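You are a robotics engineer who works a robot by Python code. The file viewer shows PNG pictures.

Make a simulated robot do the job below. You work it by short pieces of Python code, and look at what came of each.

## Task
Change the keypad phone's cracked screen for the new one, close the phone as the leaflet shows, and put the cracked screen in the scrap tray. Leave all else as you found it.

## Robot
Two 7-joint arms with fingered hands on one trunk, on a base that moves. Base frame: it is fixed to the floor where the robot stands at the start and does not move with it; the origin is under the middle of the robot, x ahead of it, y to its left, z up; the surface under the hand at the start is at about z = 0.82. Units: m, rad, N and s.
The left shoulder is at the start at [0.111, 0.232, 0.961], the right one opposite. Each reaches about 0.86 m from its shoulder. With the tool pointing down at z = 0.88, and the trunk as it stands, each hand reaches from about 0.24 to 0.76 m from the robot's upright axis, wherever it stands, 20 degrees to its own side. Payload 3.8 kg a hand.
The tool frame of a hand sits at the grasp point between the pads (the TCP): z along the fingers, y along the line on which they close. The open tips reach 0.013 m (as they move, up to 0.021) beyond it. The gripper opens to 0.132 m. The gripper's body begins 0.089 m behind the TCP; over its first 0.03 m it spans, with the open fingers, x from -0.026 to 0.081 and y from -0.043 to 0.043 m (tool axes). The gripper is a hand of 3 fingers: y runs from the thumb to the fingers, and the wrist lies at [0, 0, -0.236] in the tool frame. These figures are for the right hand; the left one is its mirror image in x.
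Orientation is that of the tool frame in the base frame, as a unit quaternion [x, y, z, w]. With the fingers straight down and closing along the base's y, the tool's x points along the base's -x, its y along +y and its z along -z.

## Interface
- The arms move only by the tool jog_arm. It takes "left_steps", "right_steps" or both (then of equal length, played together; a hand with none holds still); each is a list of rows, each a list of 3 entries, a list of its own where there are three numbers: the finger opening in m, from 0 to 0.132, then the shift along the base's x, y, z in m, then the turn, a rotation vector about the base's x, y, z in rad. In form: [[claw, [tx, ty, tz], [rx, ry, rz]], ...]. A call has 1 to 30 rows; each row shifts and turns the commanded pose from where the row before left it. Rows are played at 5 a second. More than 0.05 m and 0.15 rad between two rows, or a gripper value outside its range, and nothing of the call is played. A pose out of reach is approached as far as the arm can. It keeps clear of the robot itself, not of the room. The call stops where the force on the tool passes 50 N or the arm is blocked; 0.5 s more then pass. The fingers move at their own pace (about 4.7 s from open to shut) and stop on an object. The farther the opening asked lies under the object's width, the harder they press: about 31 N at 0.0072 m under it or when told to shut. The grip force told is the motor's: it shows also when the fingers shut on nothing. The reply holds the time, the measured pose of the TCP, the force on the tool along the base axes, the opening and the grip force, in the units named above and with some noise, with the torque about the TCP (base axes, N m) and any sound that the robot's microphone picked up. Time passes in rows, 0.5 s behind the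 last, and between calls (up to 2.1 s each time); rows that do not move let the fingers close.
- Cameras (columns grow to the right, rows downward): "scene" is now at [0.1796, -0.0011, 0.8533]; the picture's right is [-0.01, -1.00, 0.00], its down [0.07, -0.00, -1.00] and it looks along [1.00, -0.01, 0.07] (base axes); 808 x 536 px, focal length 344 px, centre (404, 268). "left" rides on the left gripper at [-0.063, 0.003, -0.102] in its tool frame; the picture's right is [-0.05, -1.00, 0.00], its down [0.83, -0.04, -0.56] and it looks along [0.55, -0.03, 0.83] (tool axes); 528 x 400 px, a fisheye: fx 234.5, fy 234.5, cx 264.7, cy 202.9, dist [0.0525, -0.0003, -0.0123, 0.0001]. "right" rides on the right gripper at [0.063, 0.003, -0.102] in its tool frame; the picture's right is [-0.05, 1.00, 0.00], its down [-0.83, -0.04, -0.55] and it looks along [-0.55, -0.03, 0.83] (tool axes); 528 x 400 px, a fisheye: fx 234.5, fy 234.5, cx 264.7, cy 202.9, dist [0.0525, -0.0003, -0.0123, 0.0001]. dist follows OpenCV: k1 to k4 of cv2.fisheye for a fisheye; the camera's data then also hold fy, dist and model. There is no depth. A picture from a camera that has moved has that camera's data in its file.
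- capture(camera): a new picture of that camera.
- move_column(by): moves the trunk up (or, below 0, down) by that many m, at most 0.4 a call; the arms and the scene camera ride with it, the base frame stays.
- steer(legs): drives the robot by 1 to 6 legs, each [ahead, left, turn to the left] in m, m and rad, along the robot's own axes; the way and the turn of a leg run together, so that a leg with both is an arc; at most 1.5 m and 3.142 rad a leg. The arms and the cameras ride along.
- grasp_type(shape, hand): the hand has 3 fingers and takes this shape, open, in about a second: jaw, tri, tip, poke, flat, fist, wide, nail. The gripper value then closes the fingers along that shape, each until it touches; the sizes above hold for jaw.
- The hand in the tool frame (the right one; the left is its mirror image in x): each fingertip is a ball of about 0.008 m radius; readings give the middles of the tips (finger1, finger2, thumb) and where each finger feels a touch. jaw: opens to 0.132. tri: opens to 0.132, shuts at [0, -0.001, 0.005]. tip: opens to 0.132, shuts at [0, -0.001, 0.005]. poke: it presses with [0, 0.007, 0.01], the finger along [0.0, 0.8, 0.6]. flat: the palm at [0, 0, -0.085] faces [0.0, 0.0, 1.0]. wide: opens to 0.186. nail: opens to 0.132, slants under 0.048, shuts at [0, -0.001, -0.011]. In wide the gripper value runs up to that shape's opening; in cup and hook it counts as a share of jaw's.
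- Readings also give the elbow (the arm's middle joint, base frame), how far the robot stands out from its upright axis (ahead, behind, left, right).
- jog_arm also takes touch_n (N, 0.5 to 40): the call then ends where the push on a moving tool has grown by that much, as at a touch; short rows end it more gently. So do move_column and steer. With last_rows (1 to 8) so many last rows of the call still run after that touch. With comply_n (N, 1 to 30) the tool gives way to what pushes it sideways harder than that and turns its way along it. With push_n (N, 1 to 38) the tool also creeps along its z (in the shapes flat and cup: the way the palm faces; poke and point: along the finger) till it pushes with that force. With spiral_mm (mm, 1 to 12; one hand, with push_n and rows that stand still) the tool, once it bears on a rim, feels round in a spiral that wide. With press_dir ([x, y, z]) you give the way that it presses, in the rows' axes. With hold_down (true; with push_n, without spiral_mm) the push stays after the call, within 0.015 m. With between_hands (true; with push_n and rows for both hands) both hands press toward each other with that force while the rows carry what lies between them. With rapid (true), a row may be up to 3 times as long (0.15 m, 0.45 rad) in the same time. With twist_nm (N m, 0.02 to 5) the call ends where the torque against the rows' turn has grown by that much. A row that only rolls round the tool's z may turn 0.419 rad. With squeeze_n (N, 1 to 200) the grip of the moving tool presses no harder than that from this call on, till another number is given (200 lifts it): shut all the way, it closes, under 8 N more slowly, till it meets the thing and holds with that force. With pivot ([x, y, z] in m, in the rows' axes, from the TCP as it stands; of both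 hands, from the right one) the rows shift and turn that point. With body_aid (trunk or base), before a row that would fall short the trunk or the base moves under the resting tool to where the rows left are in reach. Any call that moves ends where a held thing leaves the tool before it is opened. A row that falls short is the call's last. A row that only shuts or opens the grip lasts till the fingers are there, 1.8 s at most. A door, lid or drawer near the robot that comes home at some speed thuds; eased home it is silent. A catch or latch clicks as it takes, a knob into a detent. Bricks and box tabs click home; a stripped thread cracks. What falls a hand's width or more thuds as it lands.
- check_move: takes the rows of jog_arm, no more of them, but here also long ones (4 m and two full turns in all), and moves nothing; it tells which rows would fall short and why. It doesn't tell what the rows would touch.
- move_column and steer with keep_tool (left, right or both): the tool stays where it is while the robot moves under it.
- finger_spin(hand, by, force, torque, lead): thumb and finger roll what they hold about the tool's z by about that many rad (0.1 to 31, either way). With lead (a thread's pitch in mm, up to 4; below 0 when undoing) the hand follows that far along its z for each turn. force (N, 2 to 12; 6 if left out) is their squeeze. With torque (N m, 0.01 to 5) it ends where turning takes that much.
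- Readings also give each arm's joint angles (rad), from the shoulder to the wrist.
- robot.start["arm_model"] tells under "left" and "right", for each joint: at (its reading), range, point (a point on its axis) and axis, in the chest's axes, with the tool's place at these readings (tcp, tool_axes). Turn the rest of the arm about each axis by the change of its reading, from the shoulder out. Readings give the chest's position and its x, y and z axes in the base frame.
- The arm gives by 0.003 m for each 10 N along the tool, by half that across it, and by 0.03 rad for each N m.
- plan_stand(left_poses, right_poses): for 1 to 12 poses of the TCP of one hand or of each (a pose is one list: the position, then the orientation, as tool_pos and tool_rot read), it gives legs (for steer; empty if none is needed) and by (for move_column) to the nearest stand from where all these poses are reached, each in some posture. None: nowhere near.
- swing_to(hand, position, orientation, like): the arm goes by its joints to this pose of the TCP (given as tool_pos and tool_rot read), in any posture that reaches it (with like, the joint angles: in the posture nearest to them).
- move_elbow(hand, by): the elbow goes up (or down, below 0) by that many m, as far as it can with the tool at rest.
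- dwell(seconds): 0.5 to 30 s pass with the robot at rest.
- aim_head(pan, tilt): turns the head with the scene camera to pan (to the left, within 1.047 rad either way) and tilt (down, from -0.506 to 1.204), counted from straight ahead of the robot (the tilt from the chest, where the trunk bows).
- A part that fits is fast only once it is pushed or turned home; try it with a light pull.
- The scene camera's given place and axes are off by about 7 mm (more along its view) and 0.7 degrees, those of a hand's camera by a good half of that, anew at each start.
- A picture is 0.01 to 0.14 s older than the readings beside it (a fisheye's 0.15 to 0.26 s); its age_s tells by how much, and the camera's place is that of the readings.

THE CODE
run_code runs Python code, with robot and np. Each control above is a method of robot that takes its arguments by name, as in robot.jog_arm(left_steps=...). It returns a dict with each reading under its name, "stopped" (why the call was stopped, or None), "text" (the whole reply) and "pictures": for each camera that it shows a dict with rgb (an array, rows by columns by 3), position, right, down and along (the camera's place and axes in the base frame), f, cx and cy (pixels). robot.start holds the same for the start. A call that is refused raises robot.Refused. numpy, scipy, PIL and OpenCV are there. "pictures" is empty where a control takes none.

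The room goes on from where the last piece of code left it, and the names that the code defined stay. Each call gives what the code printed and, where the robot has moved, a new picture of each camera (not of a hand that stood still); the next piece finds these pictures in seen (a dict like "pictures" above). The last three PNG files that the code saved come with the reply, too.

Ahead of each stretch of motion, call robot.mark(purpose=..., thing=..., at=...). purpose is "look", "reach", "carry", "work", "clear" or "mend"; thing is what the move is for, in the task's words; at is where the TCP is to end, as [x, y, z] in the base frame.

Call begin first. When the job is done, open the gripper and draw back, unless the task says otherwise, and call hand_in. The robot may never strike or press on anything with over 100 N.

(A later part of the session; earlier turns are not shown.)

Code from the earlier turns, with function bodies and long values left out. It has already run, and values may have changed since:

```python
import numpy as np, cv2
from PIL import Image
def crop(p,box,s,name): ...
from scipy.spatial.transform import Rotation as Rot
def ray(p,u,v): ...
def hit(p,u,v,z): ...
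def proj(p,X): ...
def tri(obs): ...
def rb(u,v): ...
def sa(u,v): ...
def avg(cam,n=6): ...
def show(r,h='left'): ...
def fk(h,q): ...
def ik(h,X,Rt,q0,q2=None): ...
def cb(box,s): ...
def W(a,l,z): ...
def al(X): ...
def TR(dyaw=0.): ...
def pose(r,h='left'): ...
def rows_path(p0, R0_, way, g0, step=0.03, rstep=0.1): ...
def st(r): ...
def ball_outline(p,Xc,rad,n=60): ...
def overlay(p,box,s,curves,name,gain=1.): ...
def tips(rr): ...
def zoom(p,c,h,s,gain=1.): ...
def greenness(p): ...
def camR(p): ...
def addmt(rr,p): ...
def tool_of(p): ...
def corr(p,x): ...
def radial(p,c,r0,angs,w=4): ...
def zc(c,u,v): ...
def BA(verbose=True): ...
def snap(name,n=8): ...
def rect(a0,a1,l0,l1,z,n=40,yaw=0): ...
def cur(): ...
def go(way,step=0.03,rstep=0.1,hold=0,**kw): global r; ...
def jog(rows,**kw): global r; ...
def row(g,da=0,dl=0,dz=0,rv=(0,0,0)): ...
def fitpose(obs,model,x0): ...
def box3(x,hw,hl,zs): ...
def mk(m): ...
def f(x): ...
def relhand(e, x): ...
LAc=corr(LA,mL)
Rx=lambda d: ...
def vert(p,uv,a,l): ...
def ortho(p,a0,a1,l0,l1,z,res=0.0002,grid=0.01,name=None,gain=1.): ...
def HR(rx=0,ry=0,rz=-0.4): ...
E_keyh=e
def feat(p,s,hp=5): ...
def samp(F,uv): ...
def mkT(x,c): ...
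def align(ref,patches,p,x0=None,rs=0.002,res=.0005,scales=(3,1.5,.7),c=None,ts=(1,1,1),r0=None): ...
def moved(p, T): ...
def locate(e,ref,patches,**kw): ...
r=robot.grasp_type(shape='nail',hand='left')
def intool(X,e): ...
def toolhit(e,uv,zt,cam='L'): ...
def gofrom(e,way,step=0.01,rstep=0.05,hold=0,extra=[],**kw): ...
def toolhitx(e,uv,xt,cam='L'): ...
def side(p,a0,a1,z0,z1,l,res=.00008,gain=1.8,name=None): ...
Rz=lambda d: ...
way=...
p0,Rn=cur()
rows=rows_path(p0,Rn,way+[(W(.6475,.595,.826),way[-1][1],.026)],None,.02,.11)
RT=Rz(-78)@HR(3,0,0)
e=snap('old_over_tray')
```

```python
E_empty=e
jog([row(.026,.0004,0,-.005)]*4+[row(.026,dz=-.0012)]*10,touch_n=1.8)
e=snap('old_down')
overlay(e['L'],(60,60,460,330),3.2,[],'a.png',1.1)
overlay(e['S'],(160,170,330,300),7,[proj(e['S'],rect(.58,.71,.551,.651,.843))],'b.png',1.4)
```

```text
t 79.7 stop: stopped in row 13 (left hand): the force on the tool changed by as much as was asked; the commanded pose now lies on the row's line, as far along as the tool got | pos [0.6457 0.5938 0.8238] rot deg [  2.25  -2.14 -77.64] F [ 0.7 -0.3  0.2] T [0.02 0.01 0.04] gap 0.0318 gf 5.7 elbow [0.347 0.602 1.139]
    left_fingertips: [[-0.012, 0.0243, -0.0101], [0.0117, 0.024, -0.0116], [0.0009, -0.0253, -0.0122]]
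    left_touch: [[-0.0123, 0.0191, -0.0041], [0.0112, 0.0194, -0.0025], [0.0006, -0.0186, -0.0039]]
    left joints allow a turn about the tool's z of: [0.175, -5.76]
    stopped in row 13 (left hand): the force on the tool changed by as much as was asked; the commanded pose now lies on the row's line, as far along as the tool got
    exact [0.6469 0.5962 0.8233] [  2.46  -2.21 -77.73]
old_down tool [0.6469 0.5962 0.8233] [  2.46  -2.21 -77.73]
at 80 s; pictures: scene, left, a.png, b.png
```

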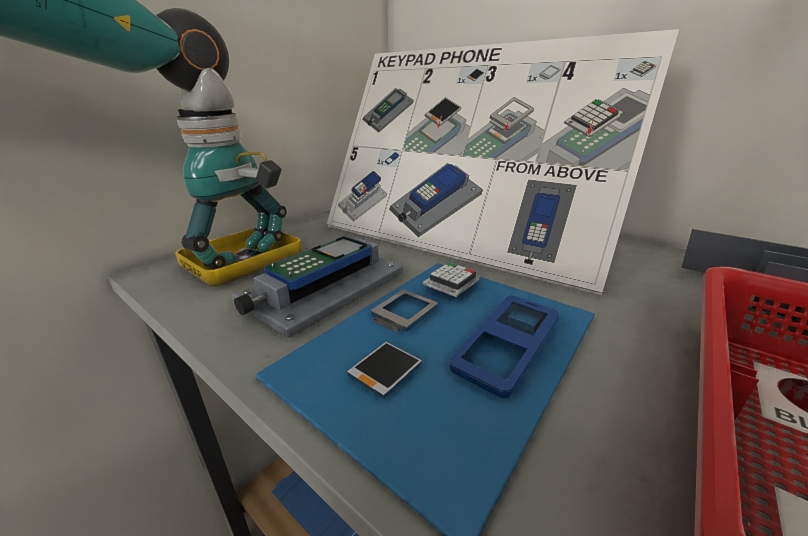

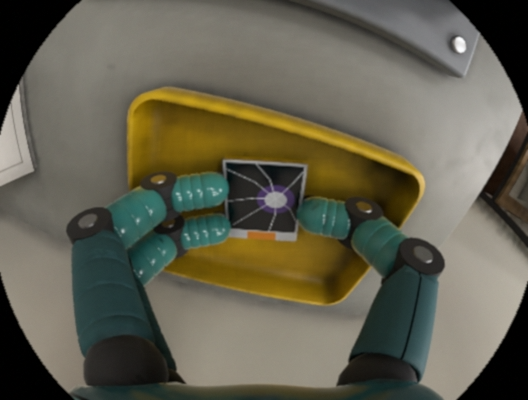

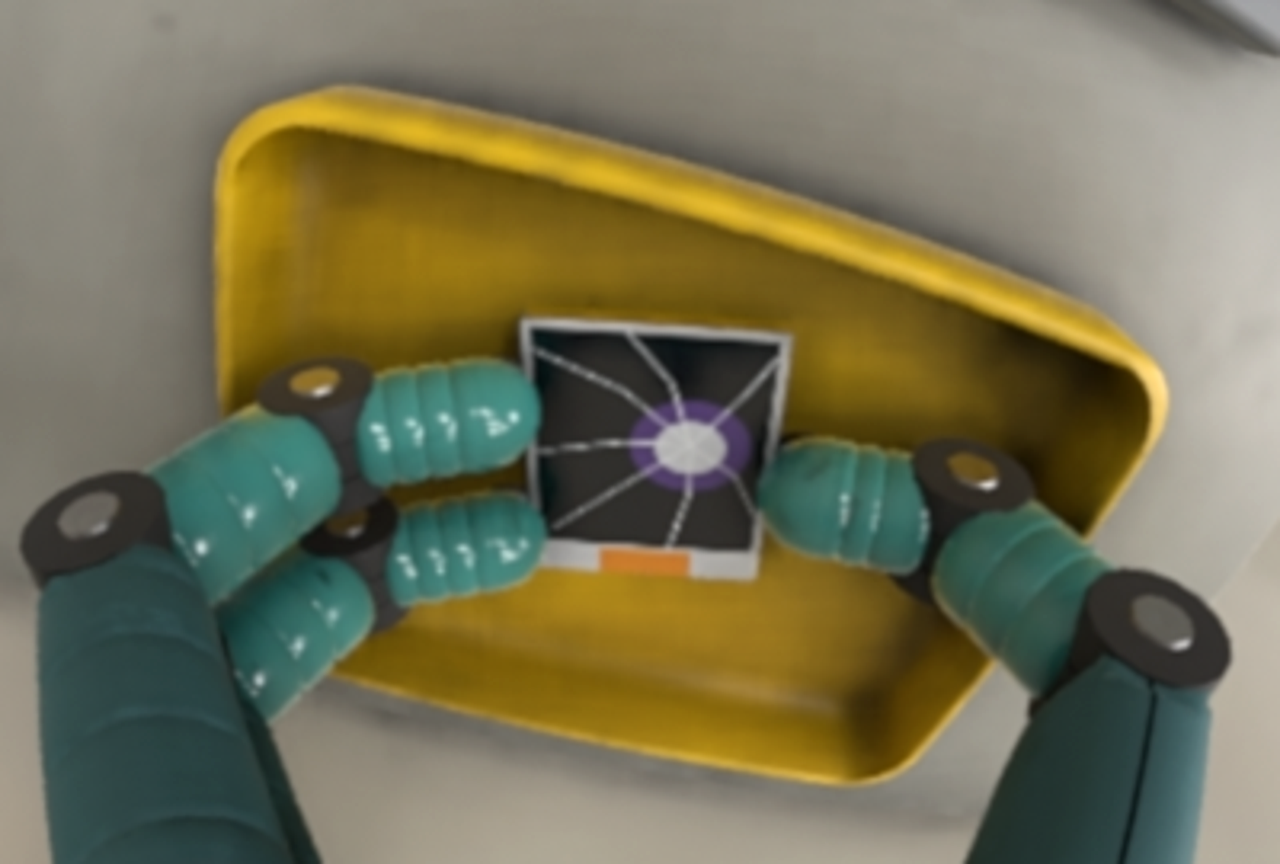

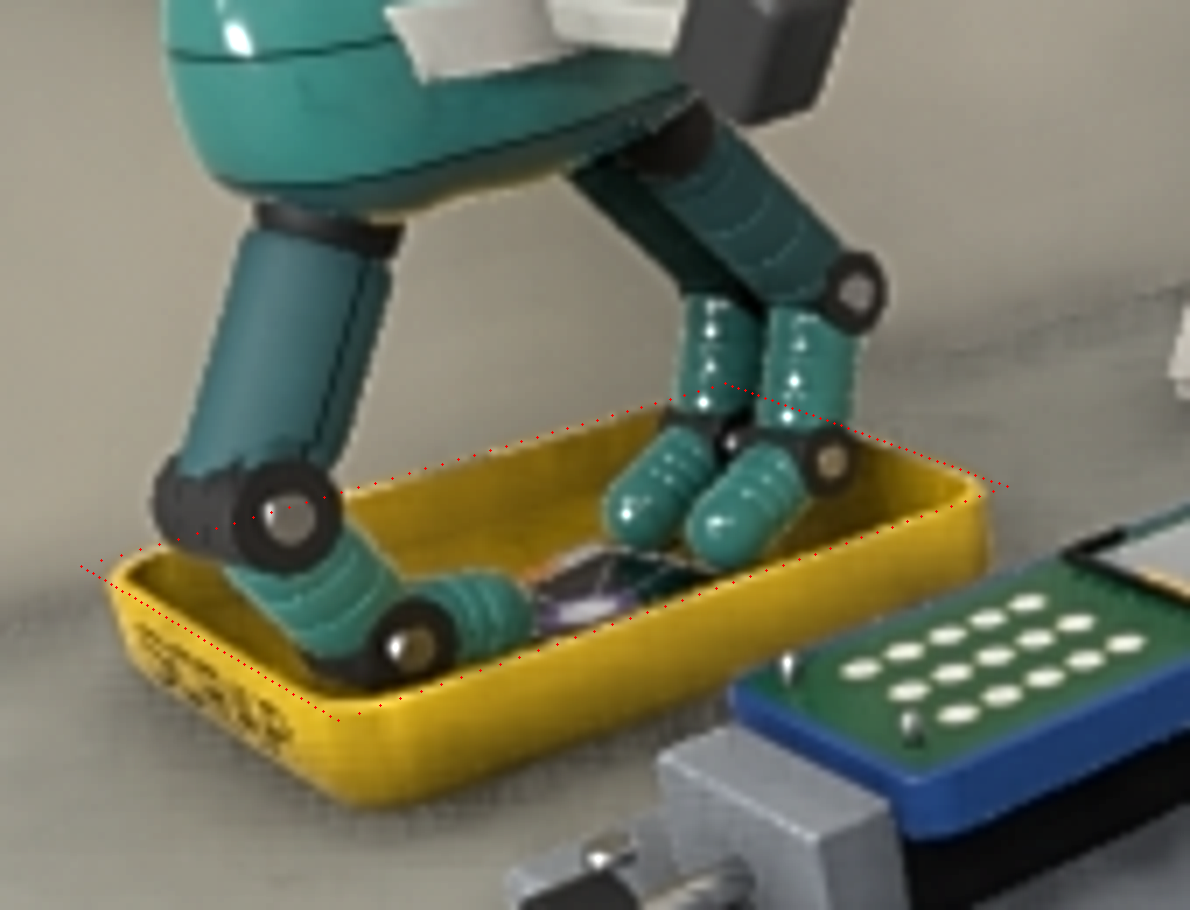

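```python
robot.mark(purpose='clear',thing='cracked screen',at=W(.646,.595,.86).tolist())
jog([row(.038),row(.038),row(.038,dz=.003),row(.038,dz=.008),row(.038,dz=.012),row(.038,dz=.014)])
e=snap('old_left',3)
overlay(e['L'],(60,40,460,310),3,[],'c.png',1.1)
robot.mark(purpose='reach',thing='new screen',at=W(.6012,.307,.824).tolist())
go([(W(.645,.585,.885),Rz(-72)@HR(3,0,0),.039),(W(.63,.50,.90),Rz(-45)@HR(2.5,0,0),.039),(W(.612,.38,.892),Rz(-15)@HR(2.5,0,0),.039),(W(.602,.315,.865),Rz(-1)@HR(2.5,0,0),.039),(W(.6012,.307,.838),Rz(.4)@HR(2.5,0,0),.039)],step=.022,rstep=.11,hold=1)
e=snap('new_hover',12)
ortho(e['L'],.565,.64,.275,.34,.8295,res=.00008,name='a.png',grid=.005)
overlay(e['S'],(300,290,470,420),7,[],'b.png',1.5)
```

```text
t 82.0 stop: None | pos [0.645  0.5939 0.8601] rot deg [  2.29  -2.26 -77.73] F [ 0.2 -0.2  0.1] T [-0.01  0.01  0.  ] gap 0.0369 gf 0.2 elbow [0.34  0.601 1.157]
    left_fingertips: [[-0.0122, 0.0267, -0.0104], [0.0128, 0.027, -0.0112], [-0.0003, -0.0281, -0.0115]]
    left joints allow a turn about the tool's z of: [0.175, -5.76]
    exact [0.645  0.5949 0.8617] [  2.43  -2.24 -77.73]
old_left tool [0.645  0.5949 0.8617] [  2.43  -2.24 -77.73]
t 86.1 stop: None | pos [0.6035 0.3087 0.8376] rot deg [2.68 0.26 0.22] F [-0.3 -0.1  0.4] T [-0.04 -0.07 -0.02] gap 0.0384 gf 0.0 elbow [0.439 0.537 1.135]
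    left_fingertips: [[-0.0122, 0.0267, -0.0104], [0.0117, 0.0277, -0.0114], [-0.0003, -0.0281, -0.0115]]
    left joints allow a turn about the tool's z of: [2.443, -3.491]
    exact [0.6039 0.3086 0.8367] [2.71 0.23 0.31]
new_hover tool [0.6039 0.3086 0.8367] [2.71 0.23 0.31]
at 86 s; pictures: scene, left, c.png, a.png, b.png
```

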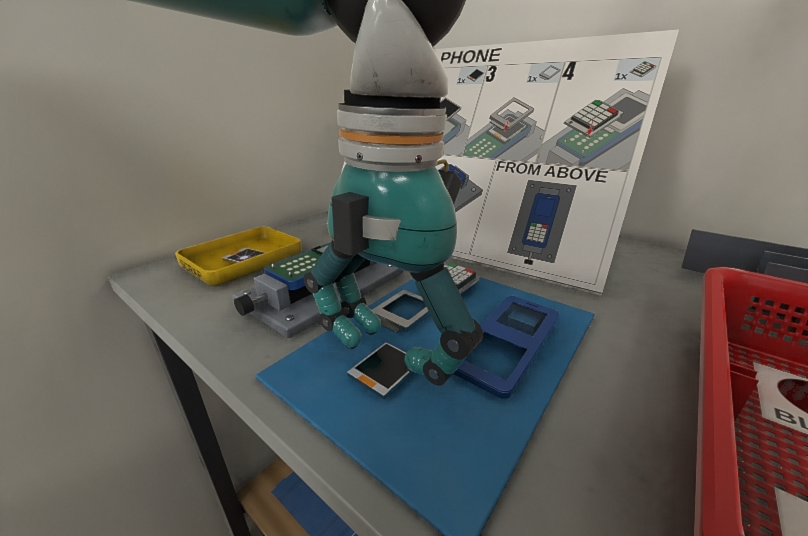

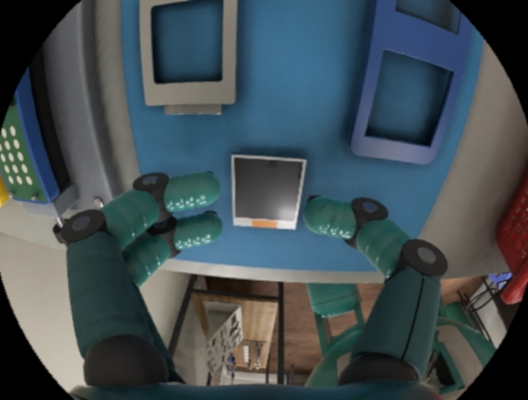

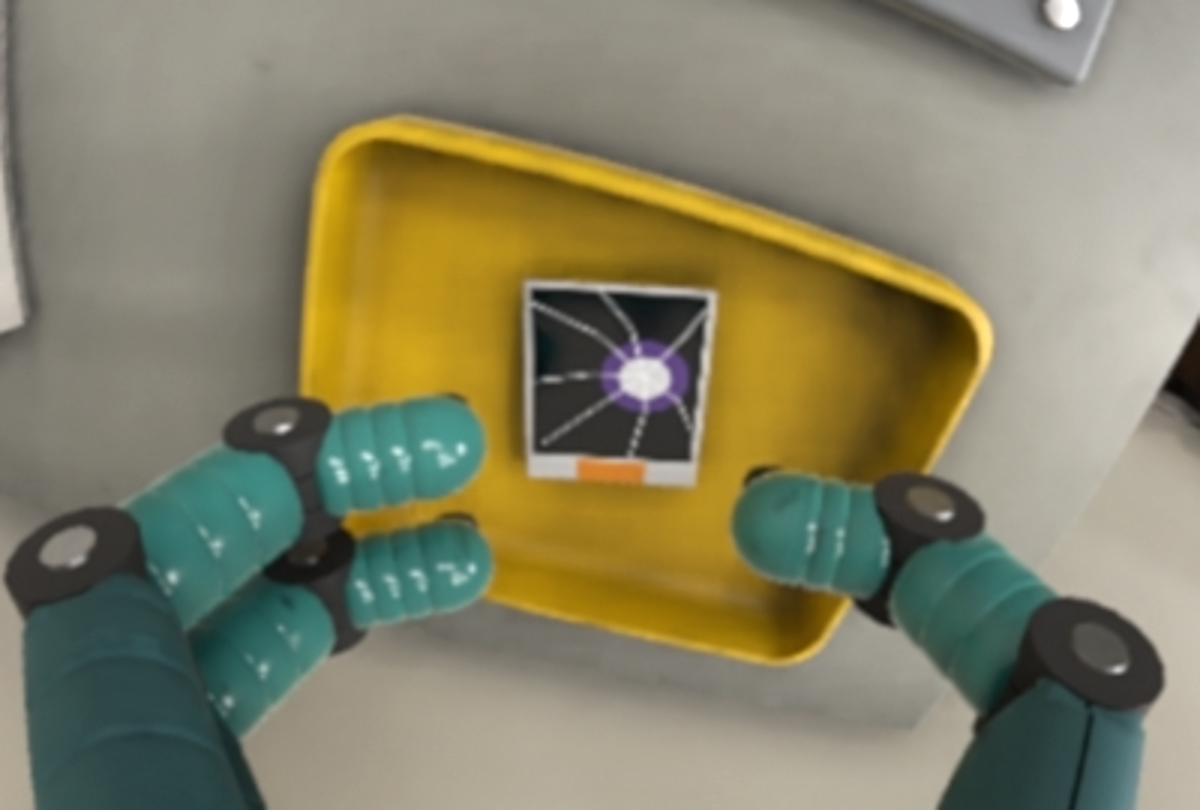

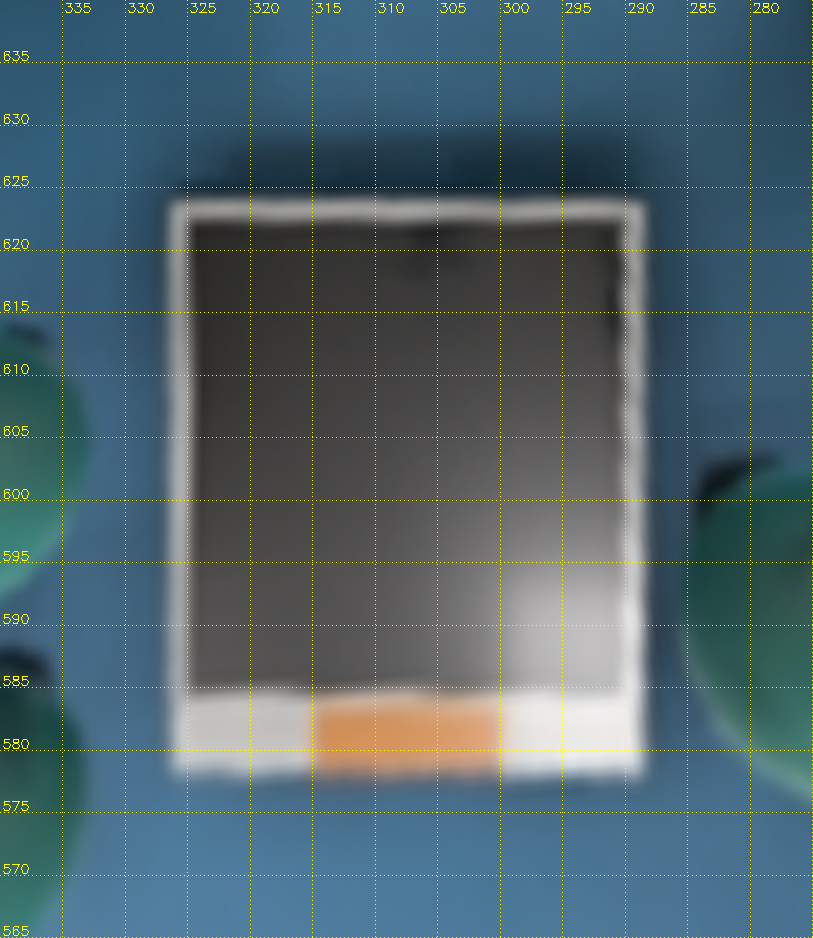

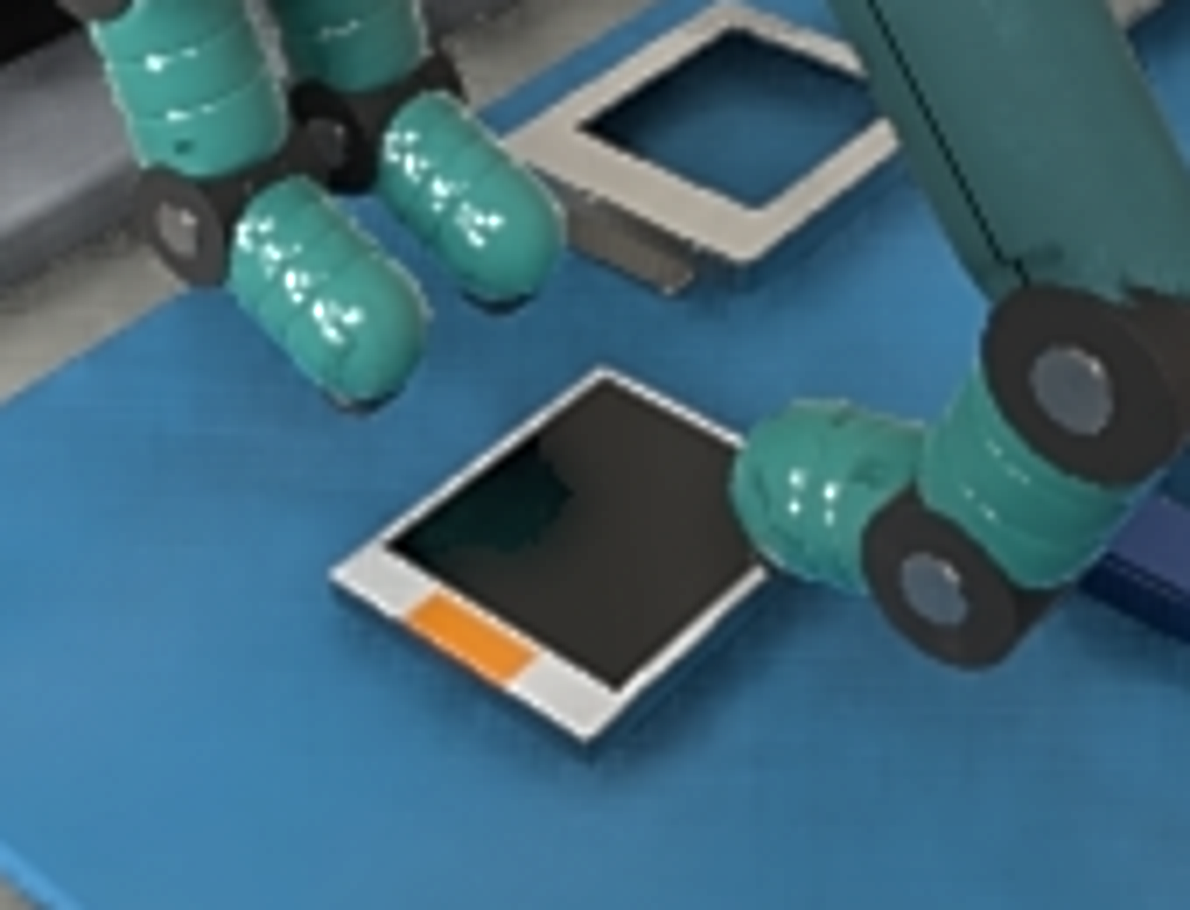

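```python
E_nh=e
jog([row(.039,-.0011,-.0004,-.0033,rv=(0,-.001,-.001))]*3+[row(.039,dz=-.0008)]*8,touch_n=1.8)
e=snap('new_at',12)
overlay(e['L'],(170,110,360,290),6.5,[],'a.png',1.3)
overlay(e['S'],(300,290,470,420),7,[],'b.png',1.5)
```

```text
t 89.1 stop: stopped in row 11 (left hand): the force on the tool changed by as much as was asked; the commanded pose now lies on the row's line, as far along as the tool got | pos [0.5993 0.3043 0.8218] rot deg [2.58 0.23 0.18] F [-0.6  1.2  0.2] T [-0.04 -0.   -0.02] gap 0.0391 gf 0.1 elbow [0.437 0.536 1.126]
    left_fingertips: [[-0.0119, 0.0281, -0.0114], [0.0117, 0.0277, -0.0114], [-0.0001, -0.0294, -0.0124]]
    left_touch: [-, -, [-0.0001, -0.0289, -0.0029]]
    left joints allow a turn about the tool's z of: [2.443, -3.665]
    stopped in row 11 (left hand): the force on the tool changed by as much as was asked; the commanded pose now lies on the row's line, as far along as the tool got
    exact [0.5987 0.3058 0.8233] [2.65 0.18 0.23]
new_at tool [0.5987 0.3058 0.8233] [2.65 0.18 0.23]
at 89 s; pictures: scene, left, a.png, b.png
```

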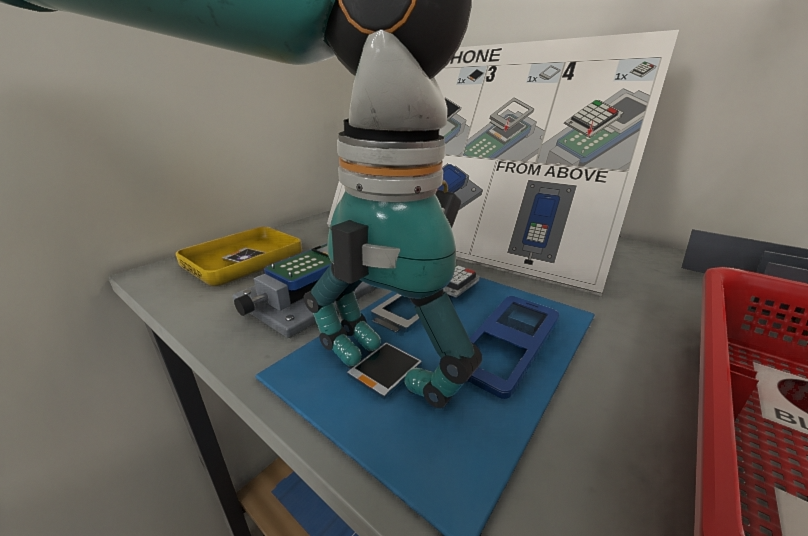

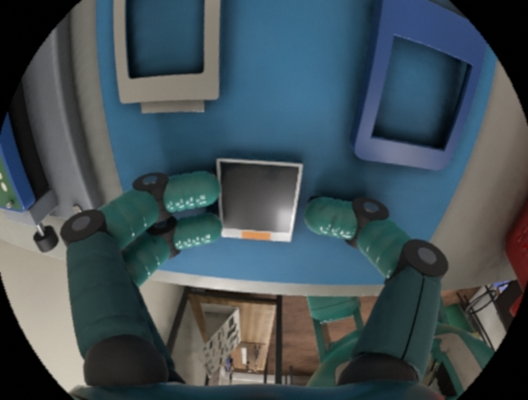

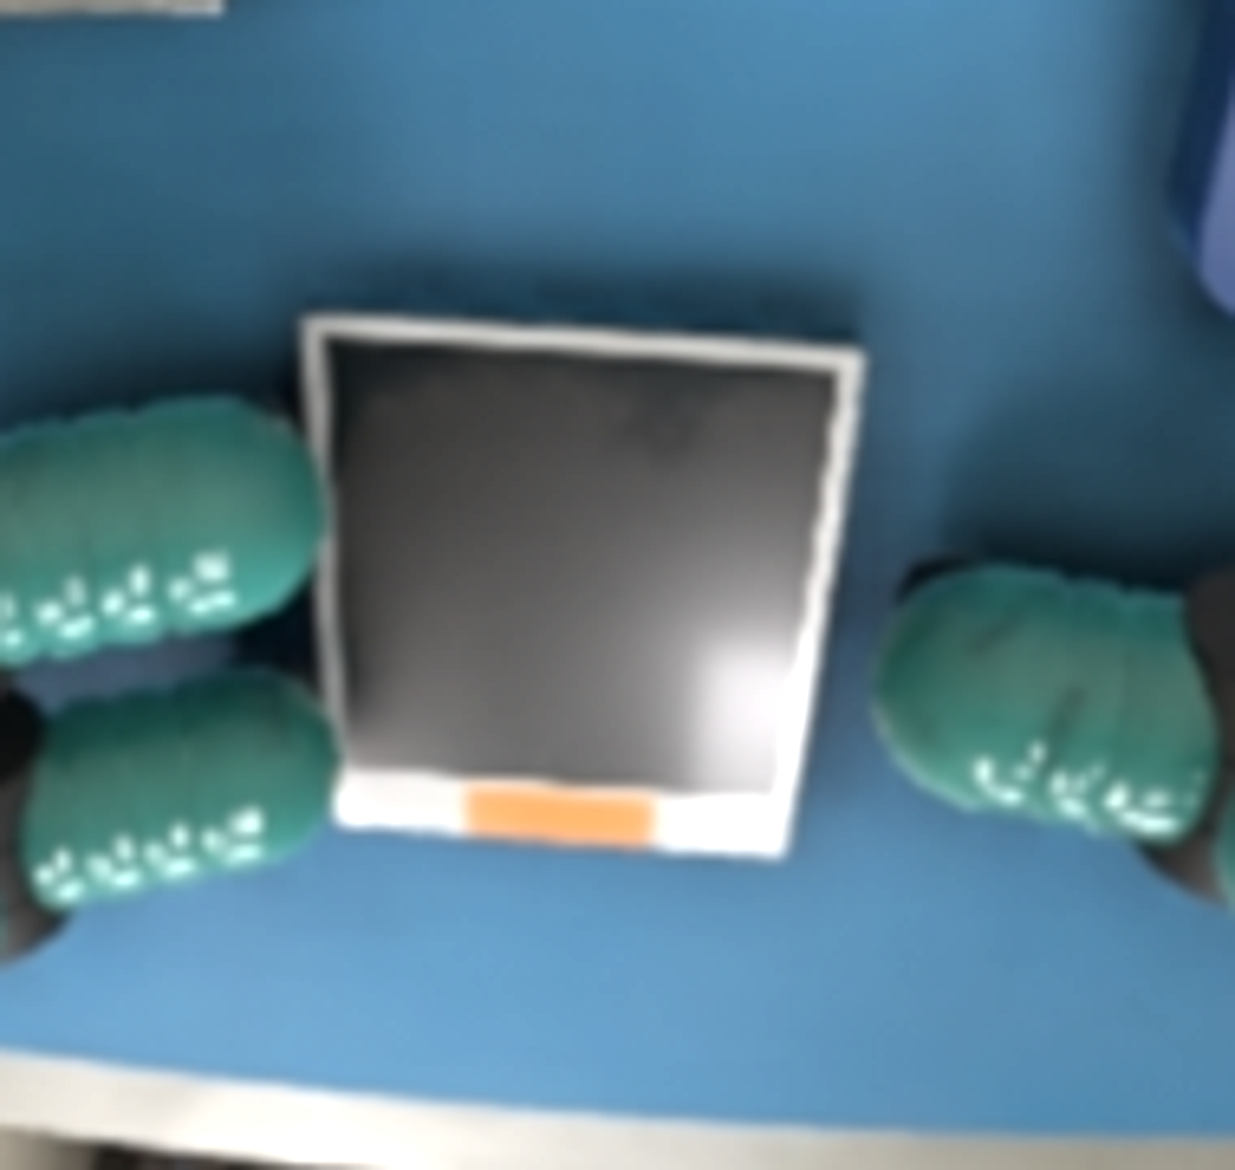

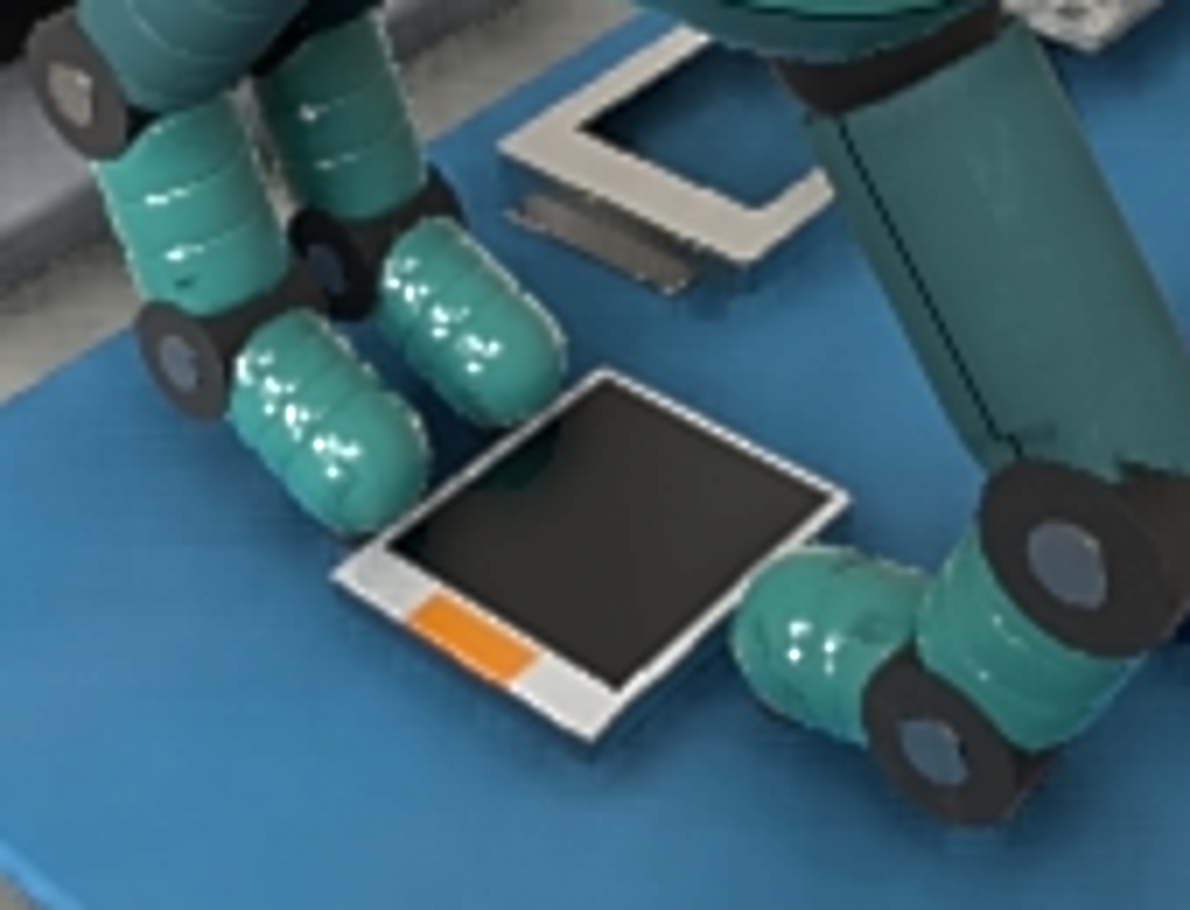

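```python
jog([row(.036,0,.0016,0)]+[row(.026)]*5,squeeze_n=5)
e=snap('new_grip')
overlay(e['L'],(170,110,360,290),6.5,[],'c.png',1.3)
if .029<r['left_finger_gap']<.034:
    robot.mark(purpose='carry',thing='new screen into the phone',at=W(.6916,.455,.859).tolist())
    jog([row(.026,dz=.001)]*2+[row(.026,dz=.002)]*3)
    e=snap('new_lift')
    overlay(e['L'],(170,110,360,290),6.5,[],'a.png',1.3)
    overlay(e['S'],(300,290,470,420),7,[],'b.png',1.5)
```

```text
t 90.8 stop: None | pos [0.6003 0.3068 0.8228] rot deg [2.65 0.01 0.32] F [-0.4 -0.   2.1] T [ 0.07 -0.01 -0.04] gap 0.0334 gf 5.1 elbow [0.44  0.539 1.128]
    left_mean force: [-0.21, -0.02, 2.2]
    left_fingertips: [[-0.0115, 0.0242, -0.0105], [0.0116, 0.0243, -0.0106], [-0.0003, -0.025, -0.0133]]
    left_touch: [[-0.0131, 0.0198, -0.0044], [0.0111, 0.0203, -0.0044], [0.0017, -0.0178, -0.0054]]
    left joints allow a turn about the tool's z of: [2.443, -3.665]
    exact [0.5984 0.3063 0.8218] [2.7  0.23 0.14]
new_grip tool [0.5984 0.3063 0.8218] [2.7  0.23 0.14]
t 92.1 stop: None | pos [0.6001 0.3069 0.8307] rot deg [2.65 0.01 0.32] F [-0.3 -0.1 -0.5] T [-0.   -0.03 -0.03] gap 0.0325 gf 5.1 elbow [0.438 0.539 1.129]
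    left_fingertips: [[-0.0115, 0.0242, -0.0105], [0.0116, 0.0243, -0.0106], [-0.0003, -0.025, -0.0133]]
    left_touch: [[-0.0146, 0.0198, -0.0043], [0.011, 0.0186, -0.0039], [0.0001, -0.0173, -0.0049]]
    left joints allow a turn about the tool's z of: [2.443, -3.665]
    exact [0.5998 0.307  0.831 ] [2.68 0.18 0.14]
new_lift tool [0.5998 0.307  0.831 ] [2.68 0.18 0.14]
at 92 s; pictures: scene, left, c.png, a.png, b.png
```

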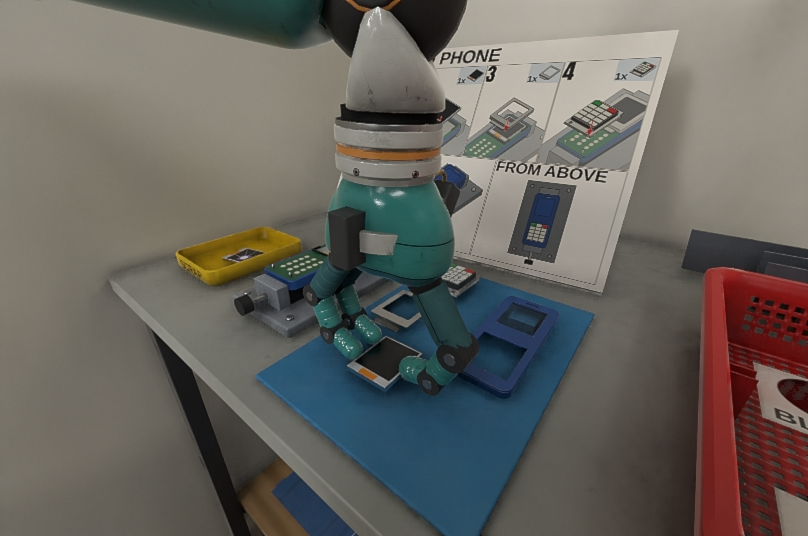

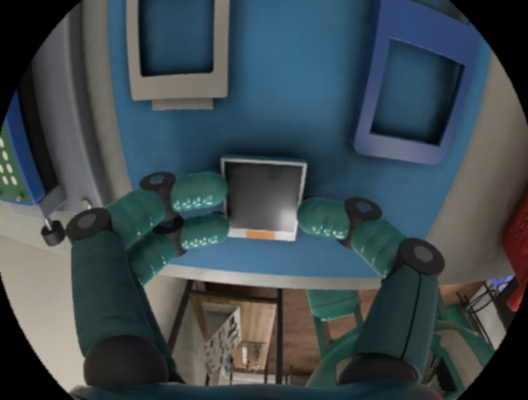

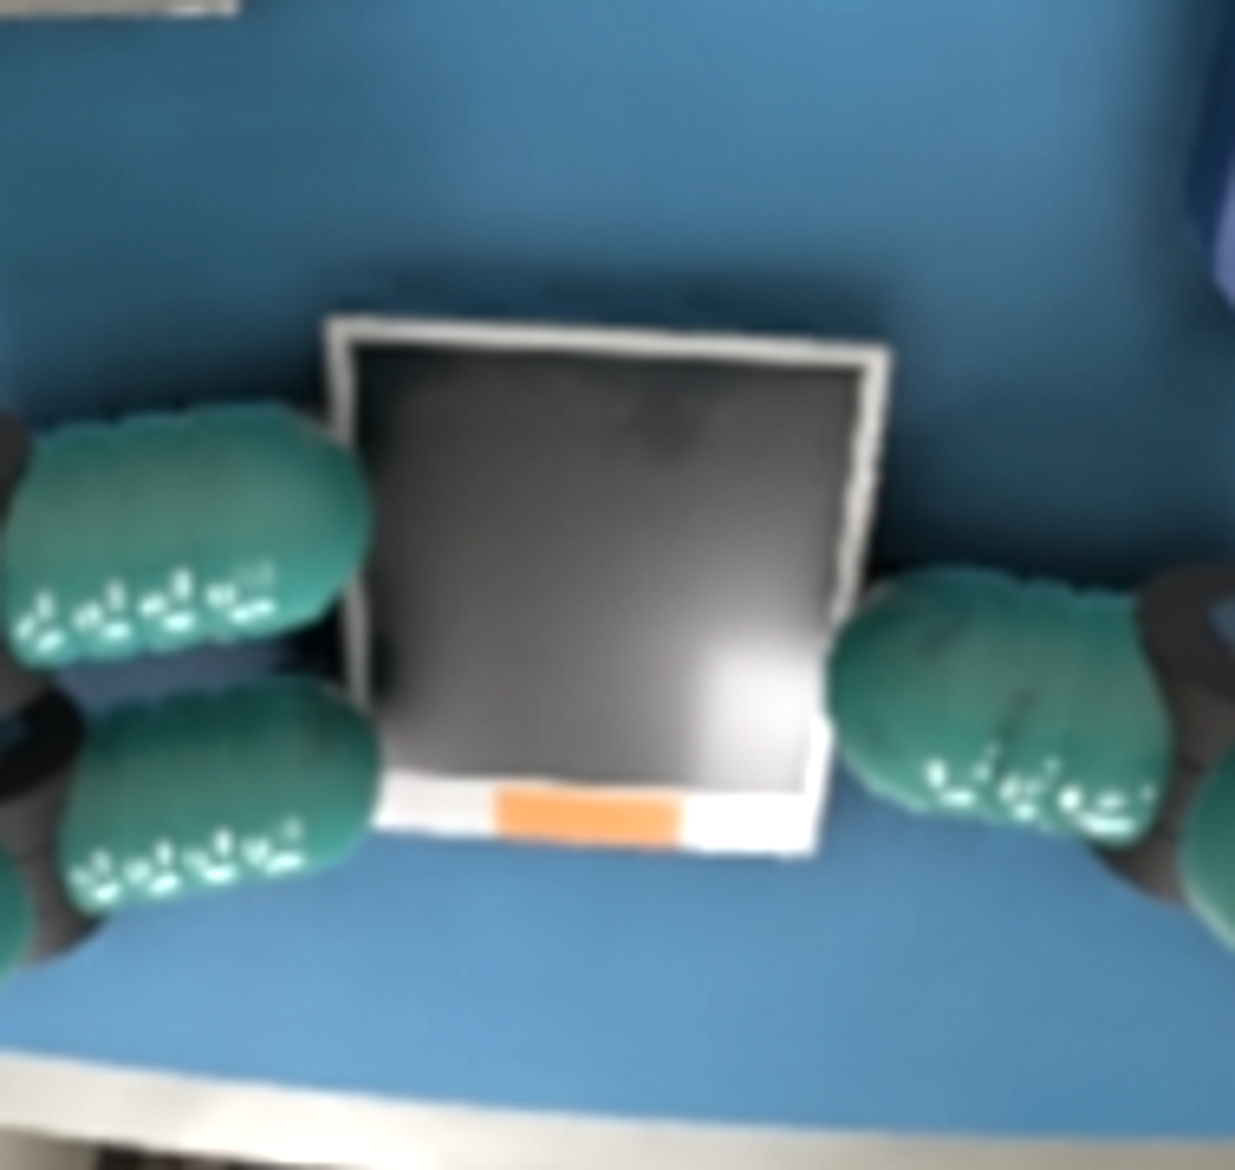

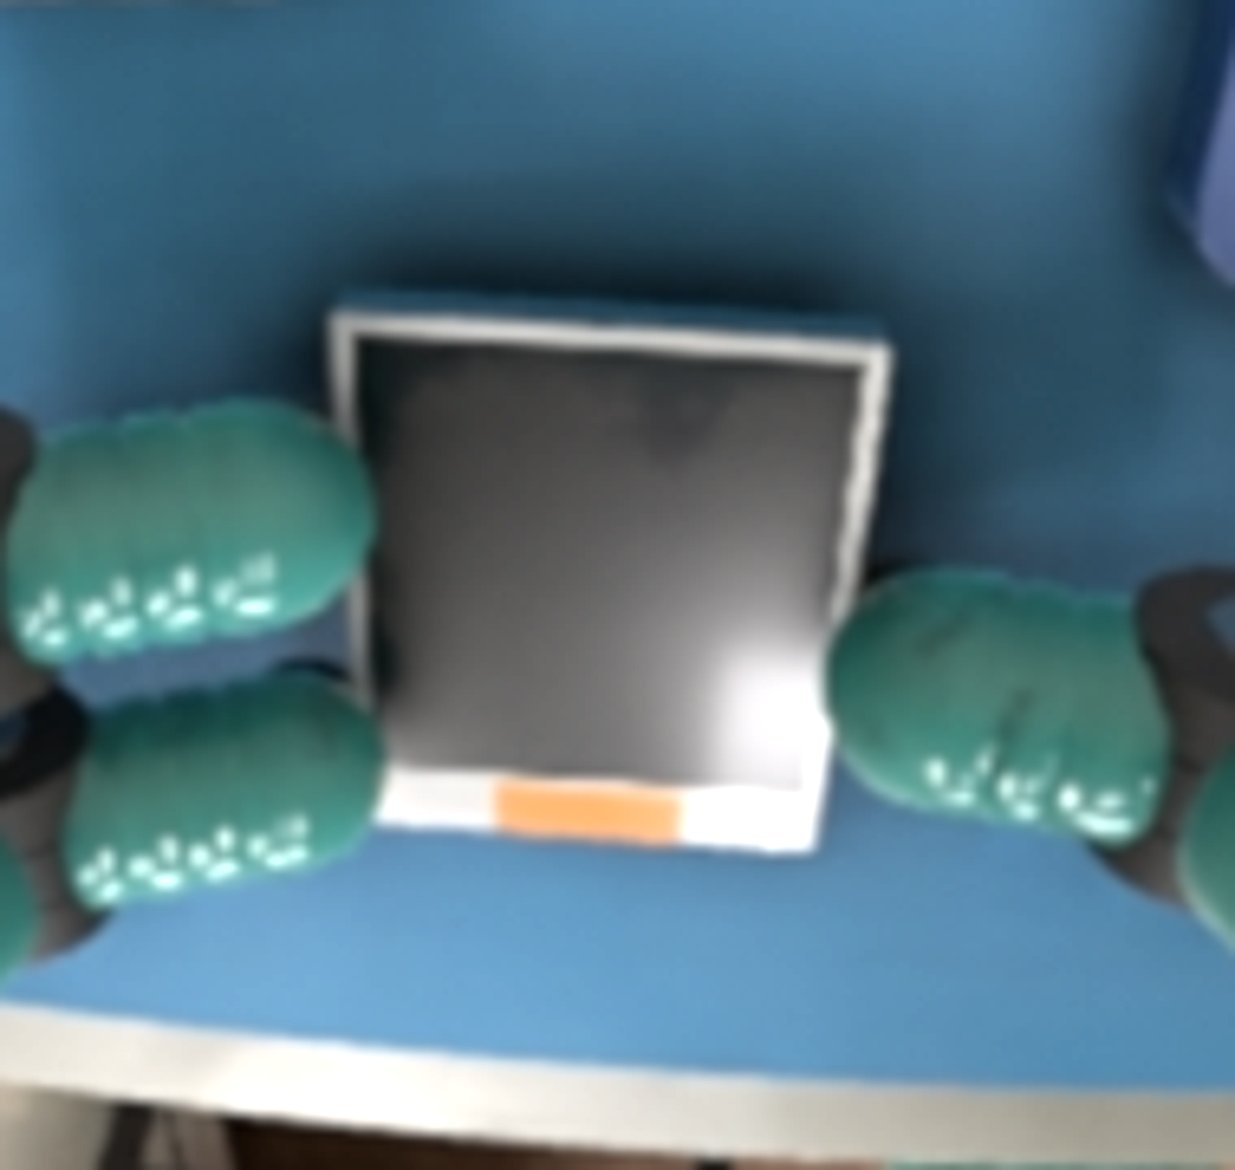

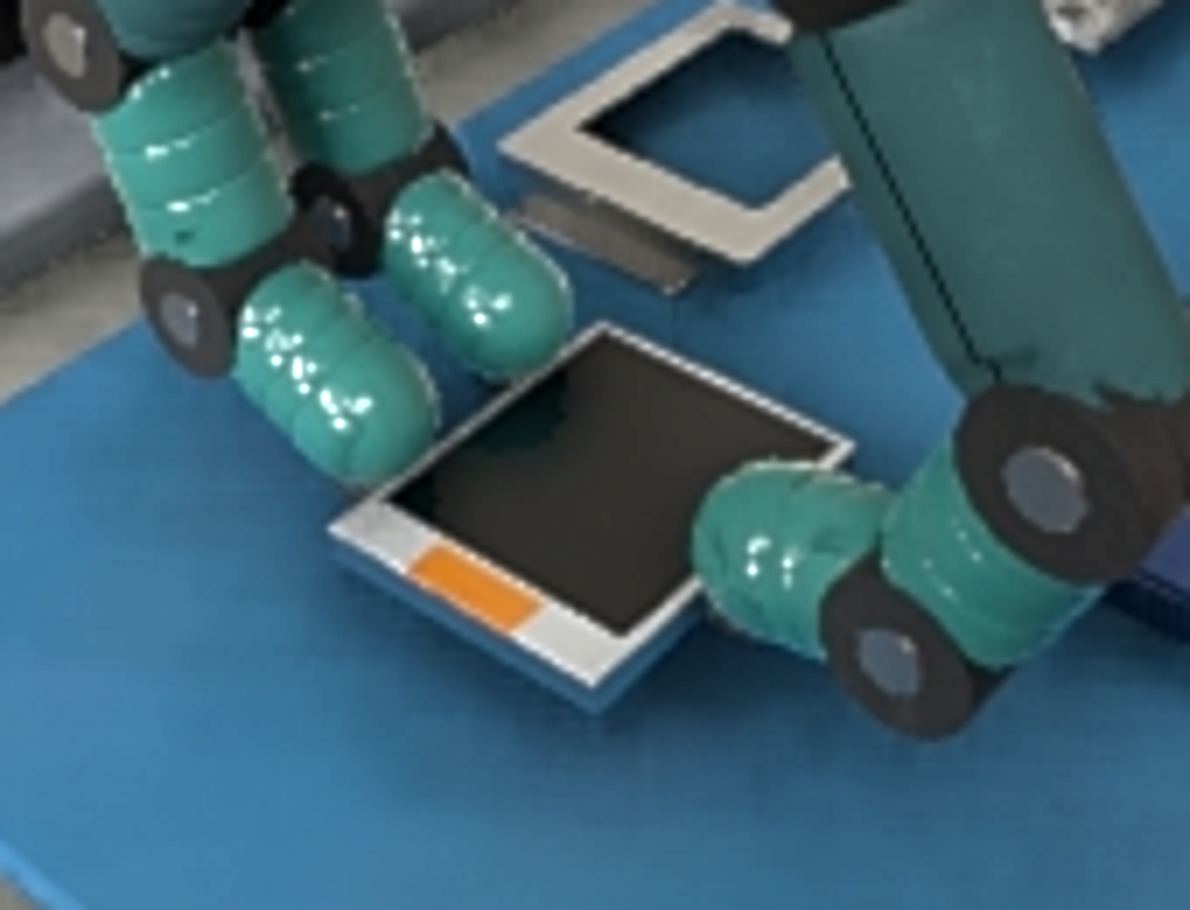

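```python
go([(W(.602,.31,.855),HR(2.7,0,0),.026),(W(.62,.345,.882),HR(2.8,0,0),.026),(W(.68,.44,.884),HR(3,0,-.3),.026),(W(.6912,.4548,.876),HR(3,0,-.4),.026),(W(.6914,.4548,.866),HR(3,0,-.4),.026)],step=.016,hold=2)
e=snap('new_over',12)
overlay(e['L'],(150,70,380,310),5,[],'a.png',1.2)
overlay(e['S'],(285,200,405,290),11,[],'b.png',1.5)
```

```text
t 95.8 stop: None | pos [0.6911 0.454  0.8653] rot deg [ 2.86 -0.29 -0.29] F [0.5 0.3 0. ] T [-0.01 -0.01 -0.05] gap 0.0321 gf 4.7 elbow [0.418 0.558 1.149]
    left_mean force: [0.58, 0.27, -0.04]
    left_fingertips: [[-0.0115, 0.0242, -0.0105], [0.0116, 0.0243, -0.0106], [-0.0003, -0.025, -0.0133]]
    left_touch: [[-0.0144, 0.0181, -0.0043], [0.0095, 0.019, -0.0041], [0.0009, -0.0198, -0.0062]]
    left joints allow a turn about the tool's z of: [1.92, -4.014]
    exact [0.6912 0.4543 0.8663] [ 3.03 -0.19 -0.27]
new_over tool [0.6912 0.4543 0.8663] [ 3.03 -0.19 -0.27]
at 96 s; pictures: scene, left, a.png, b.png
```

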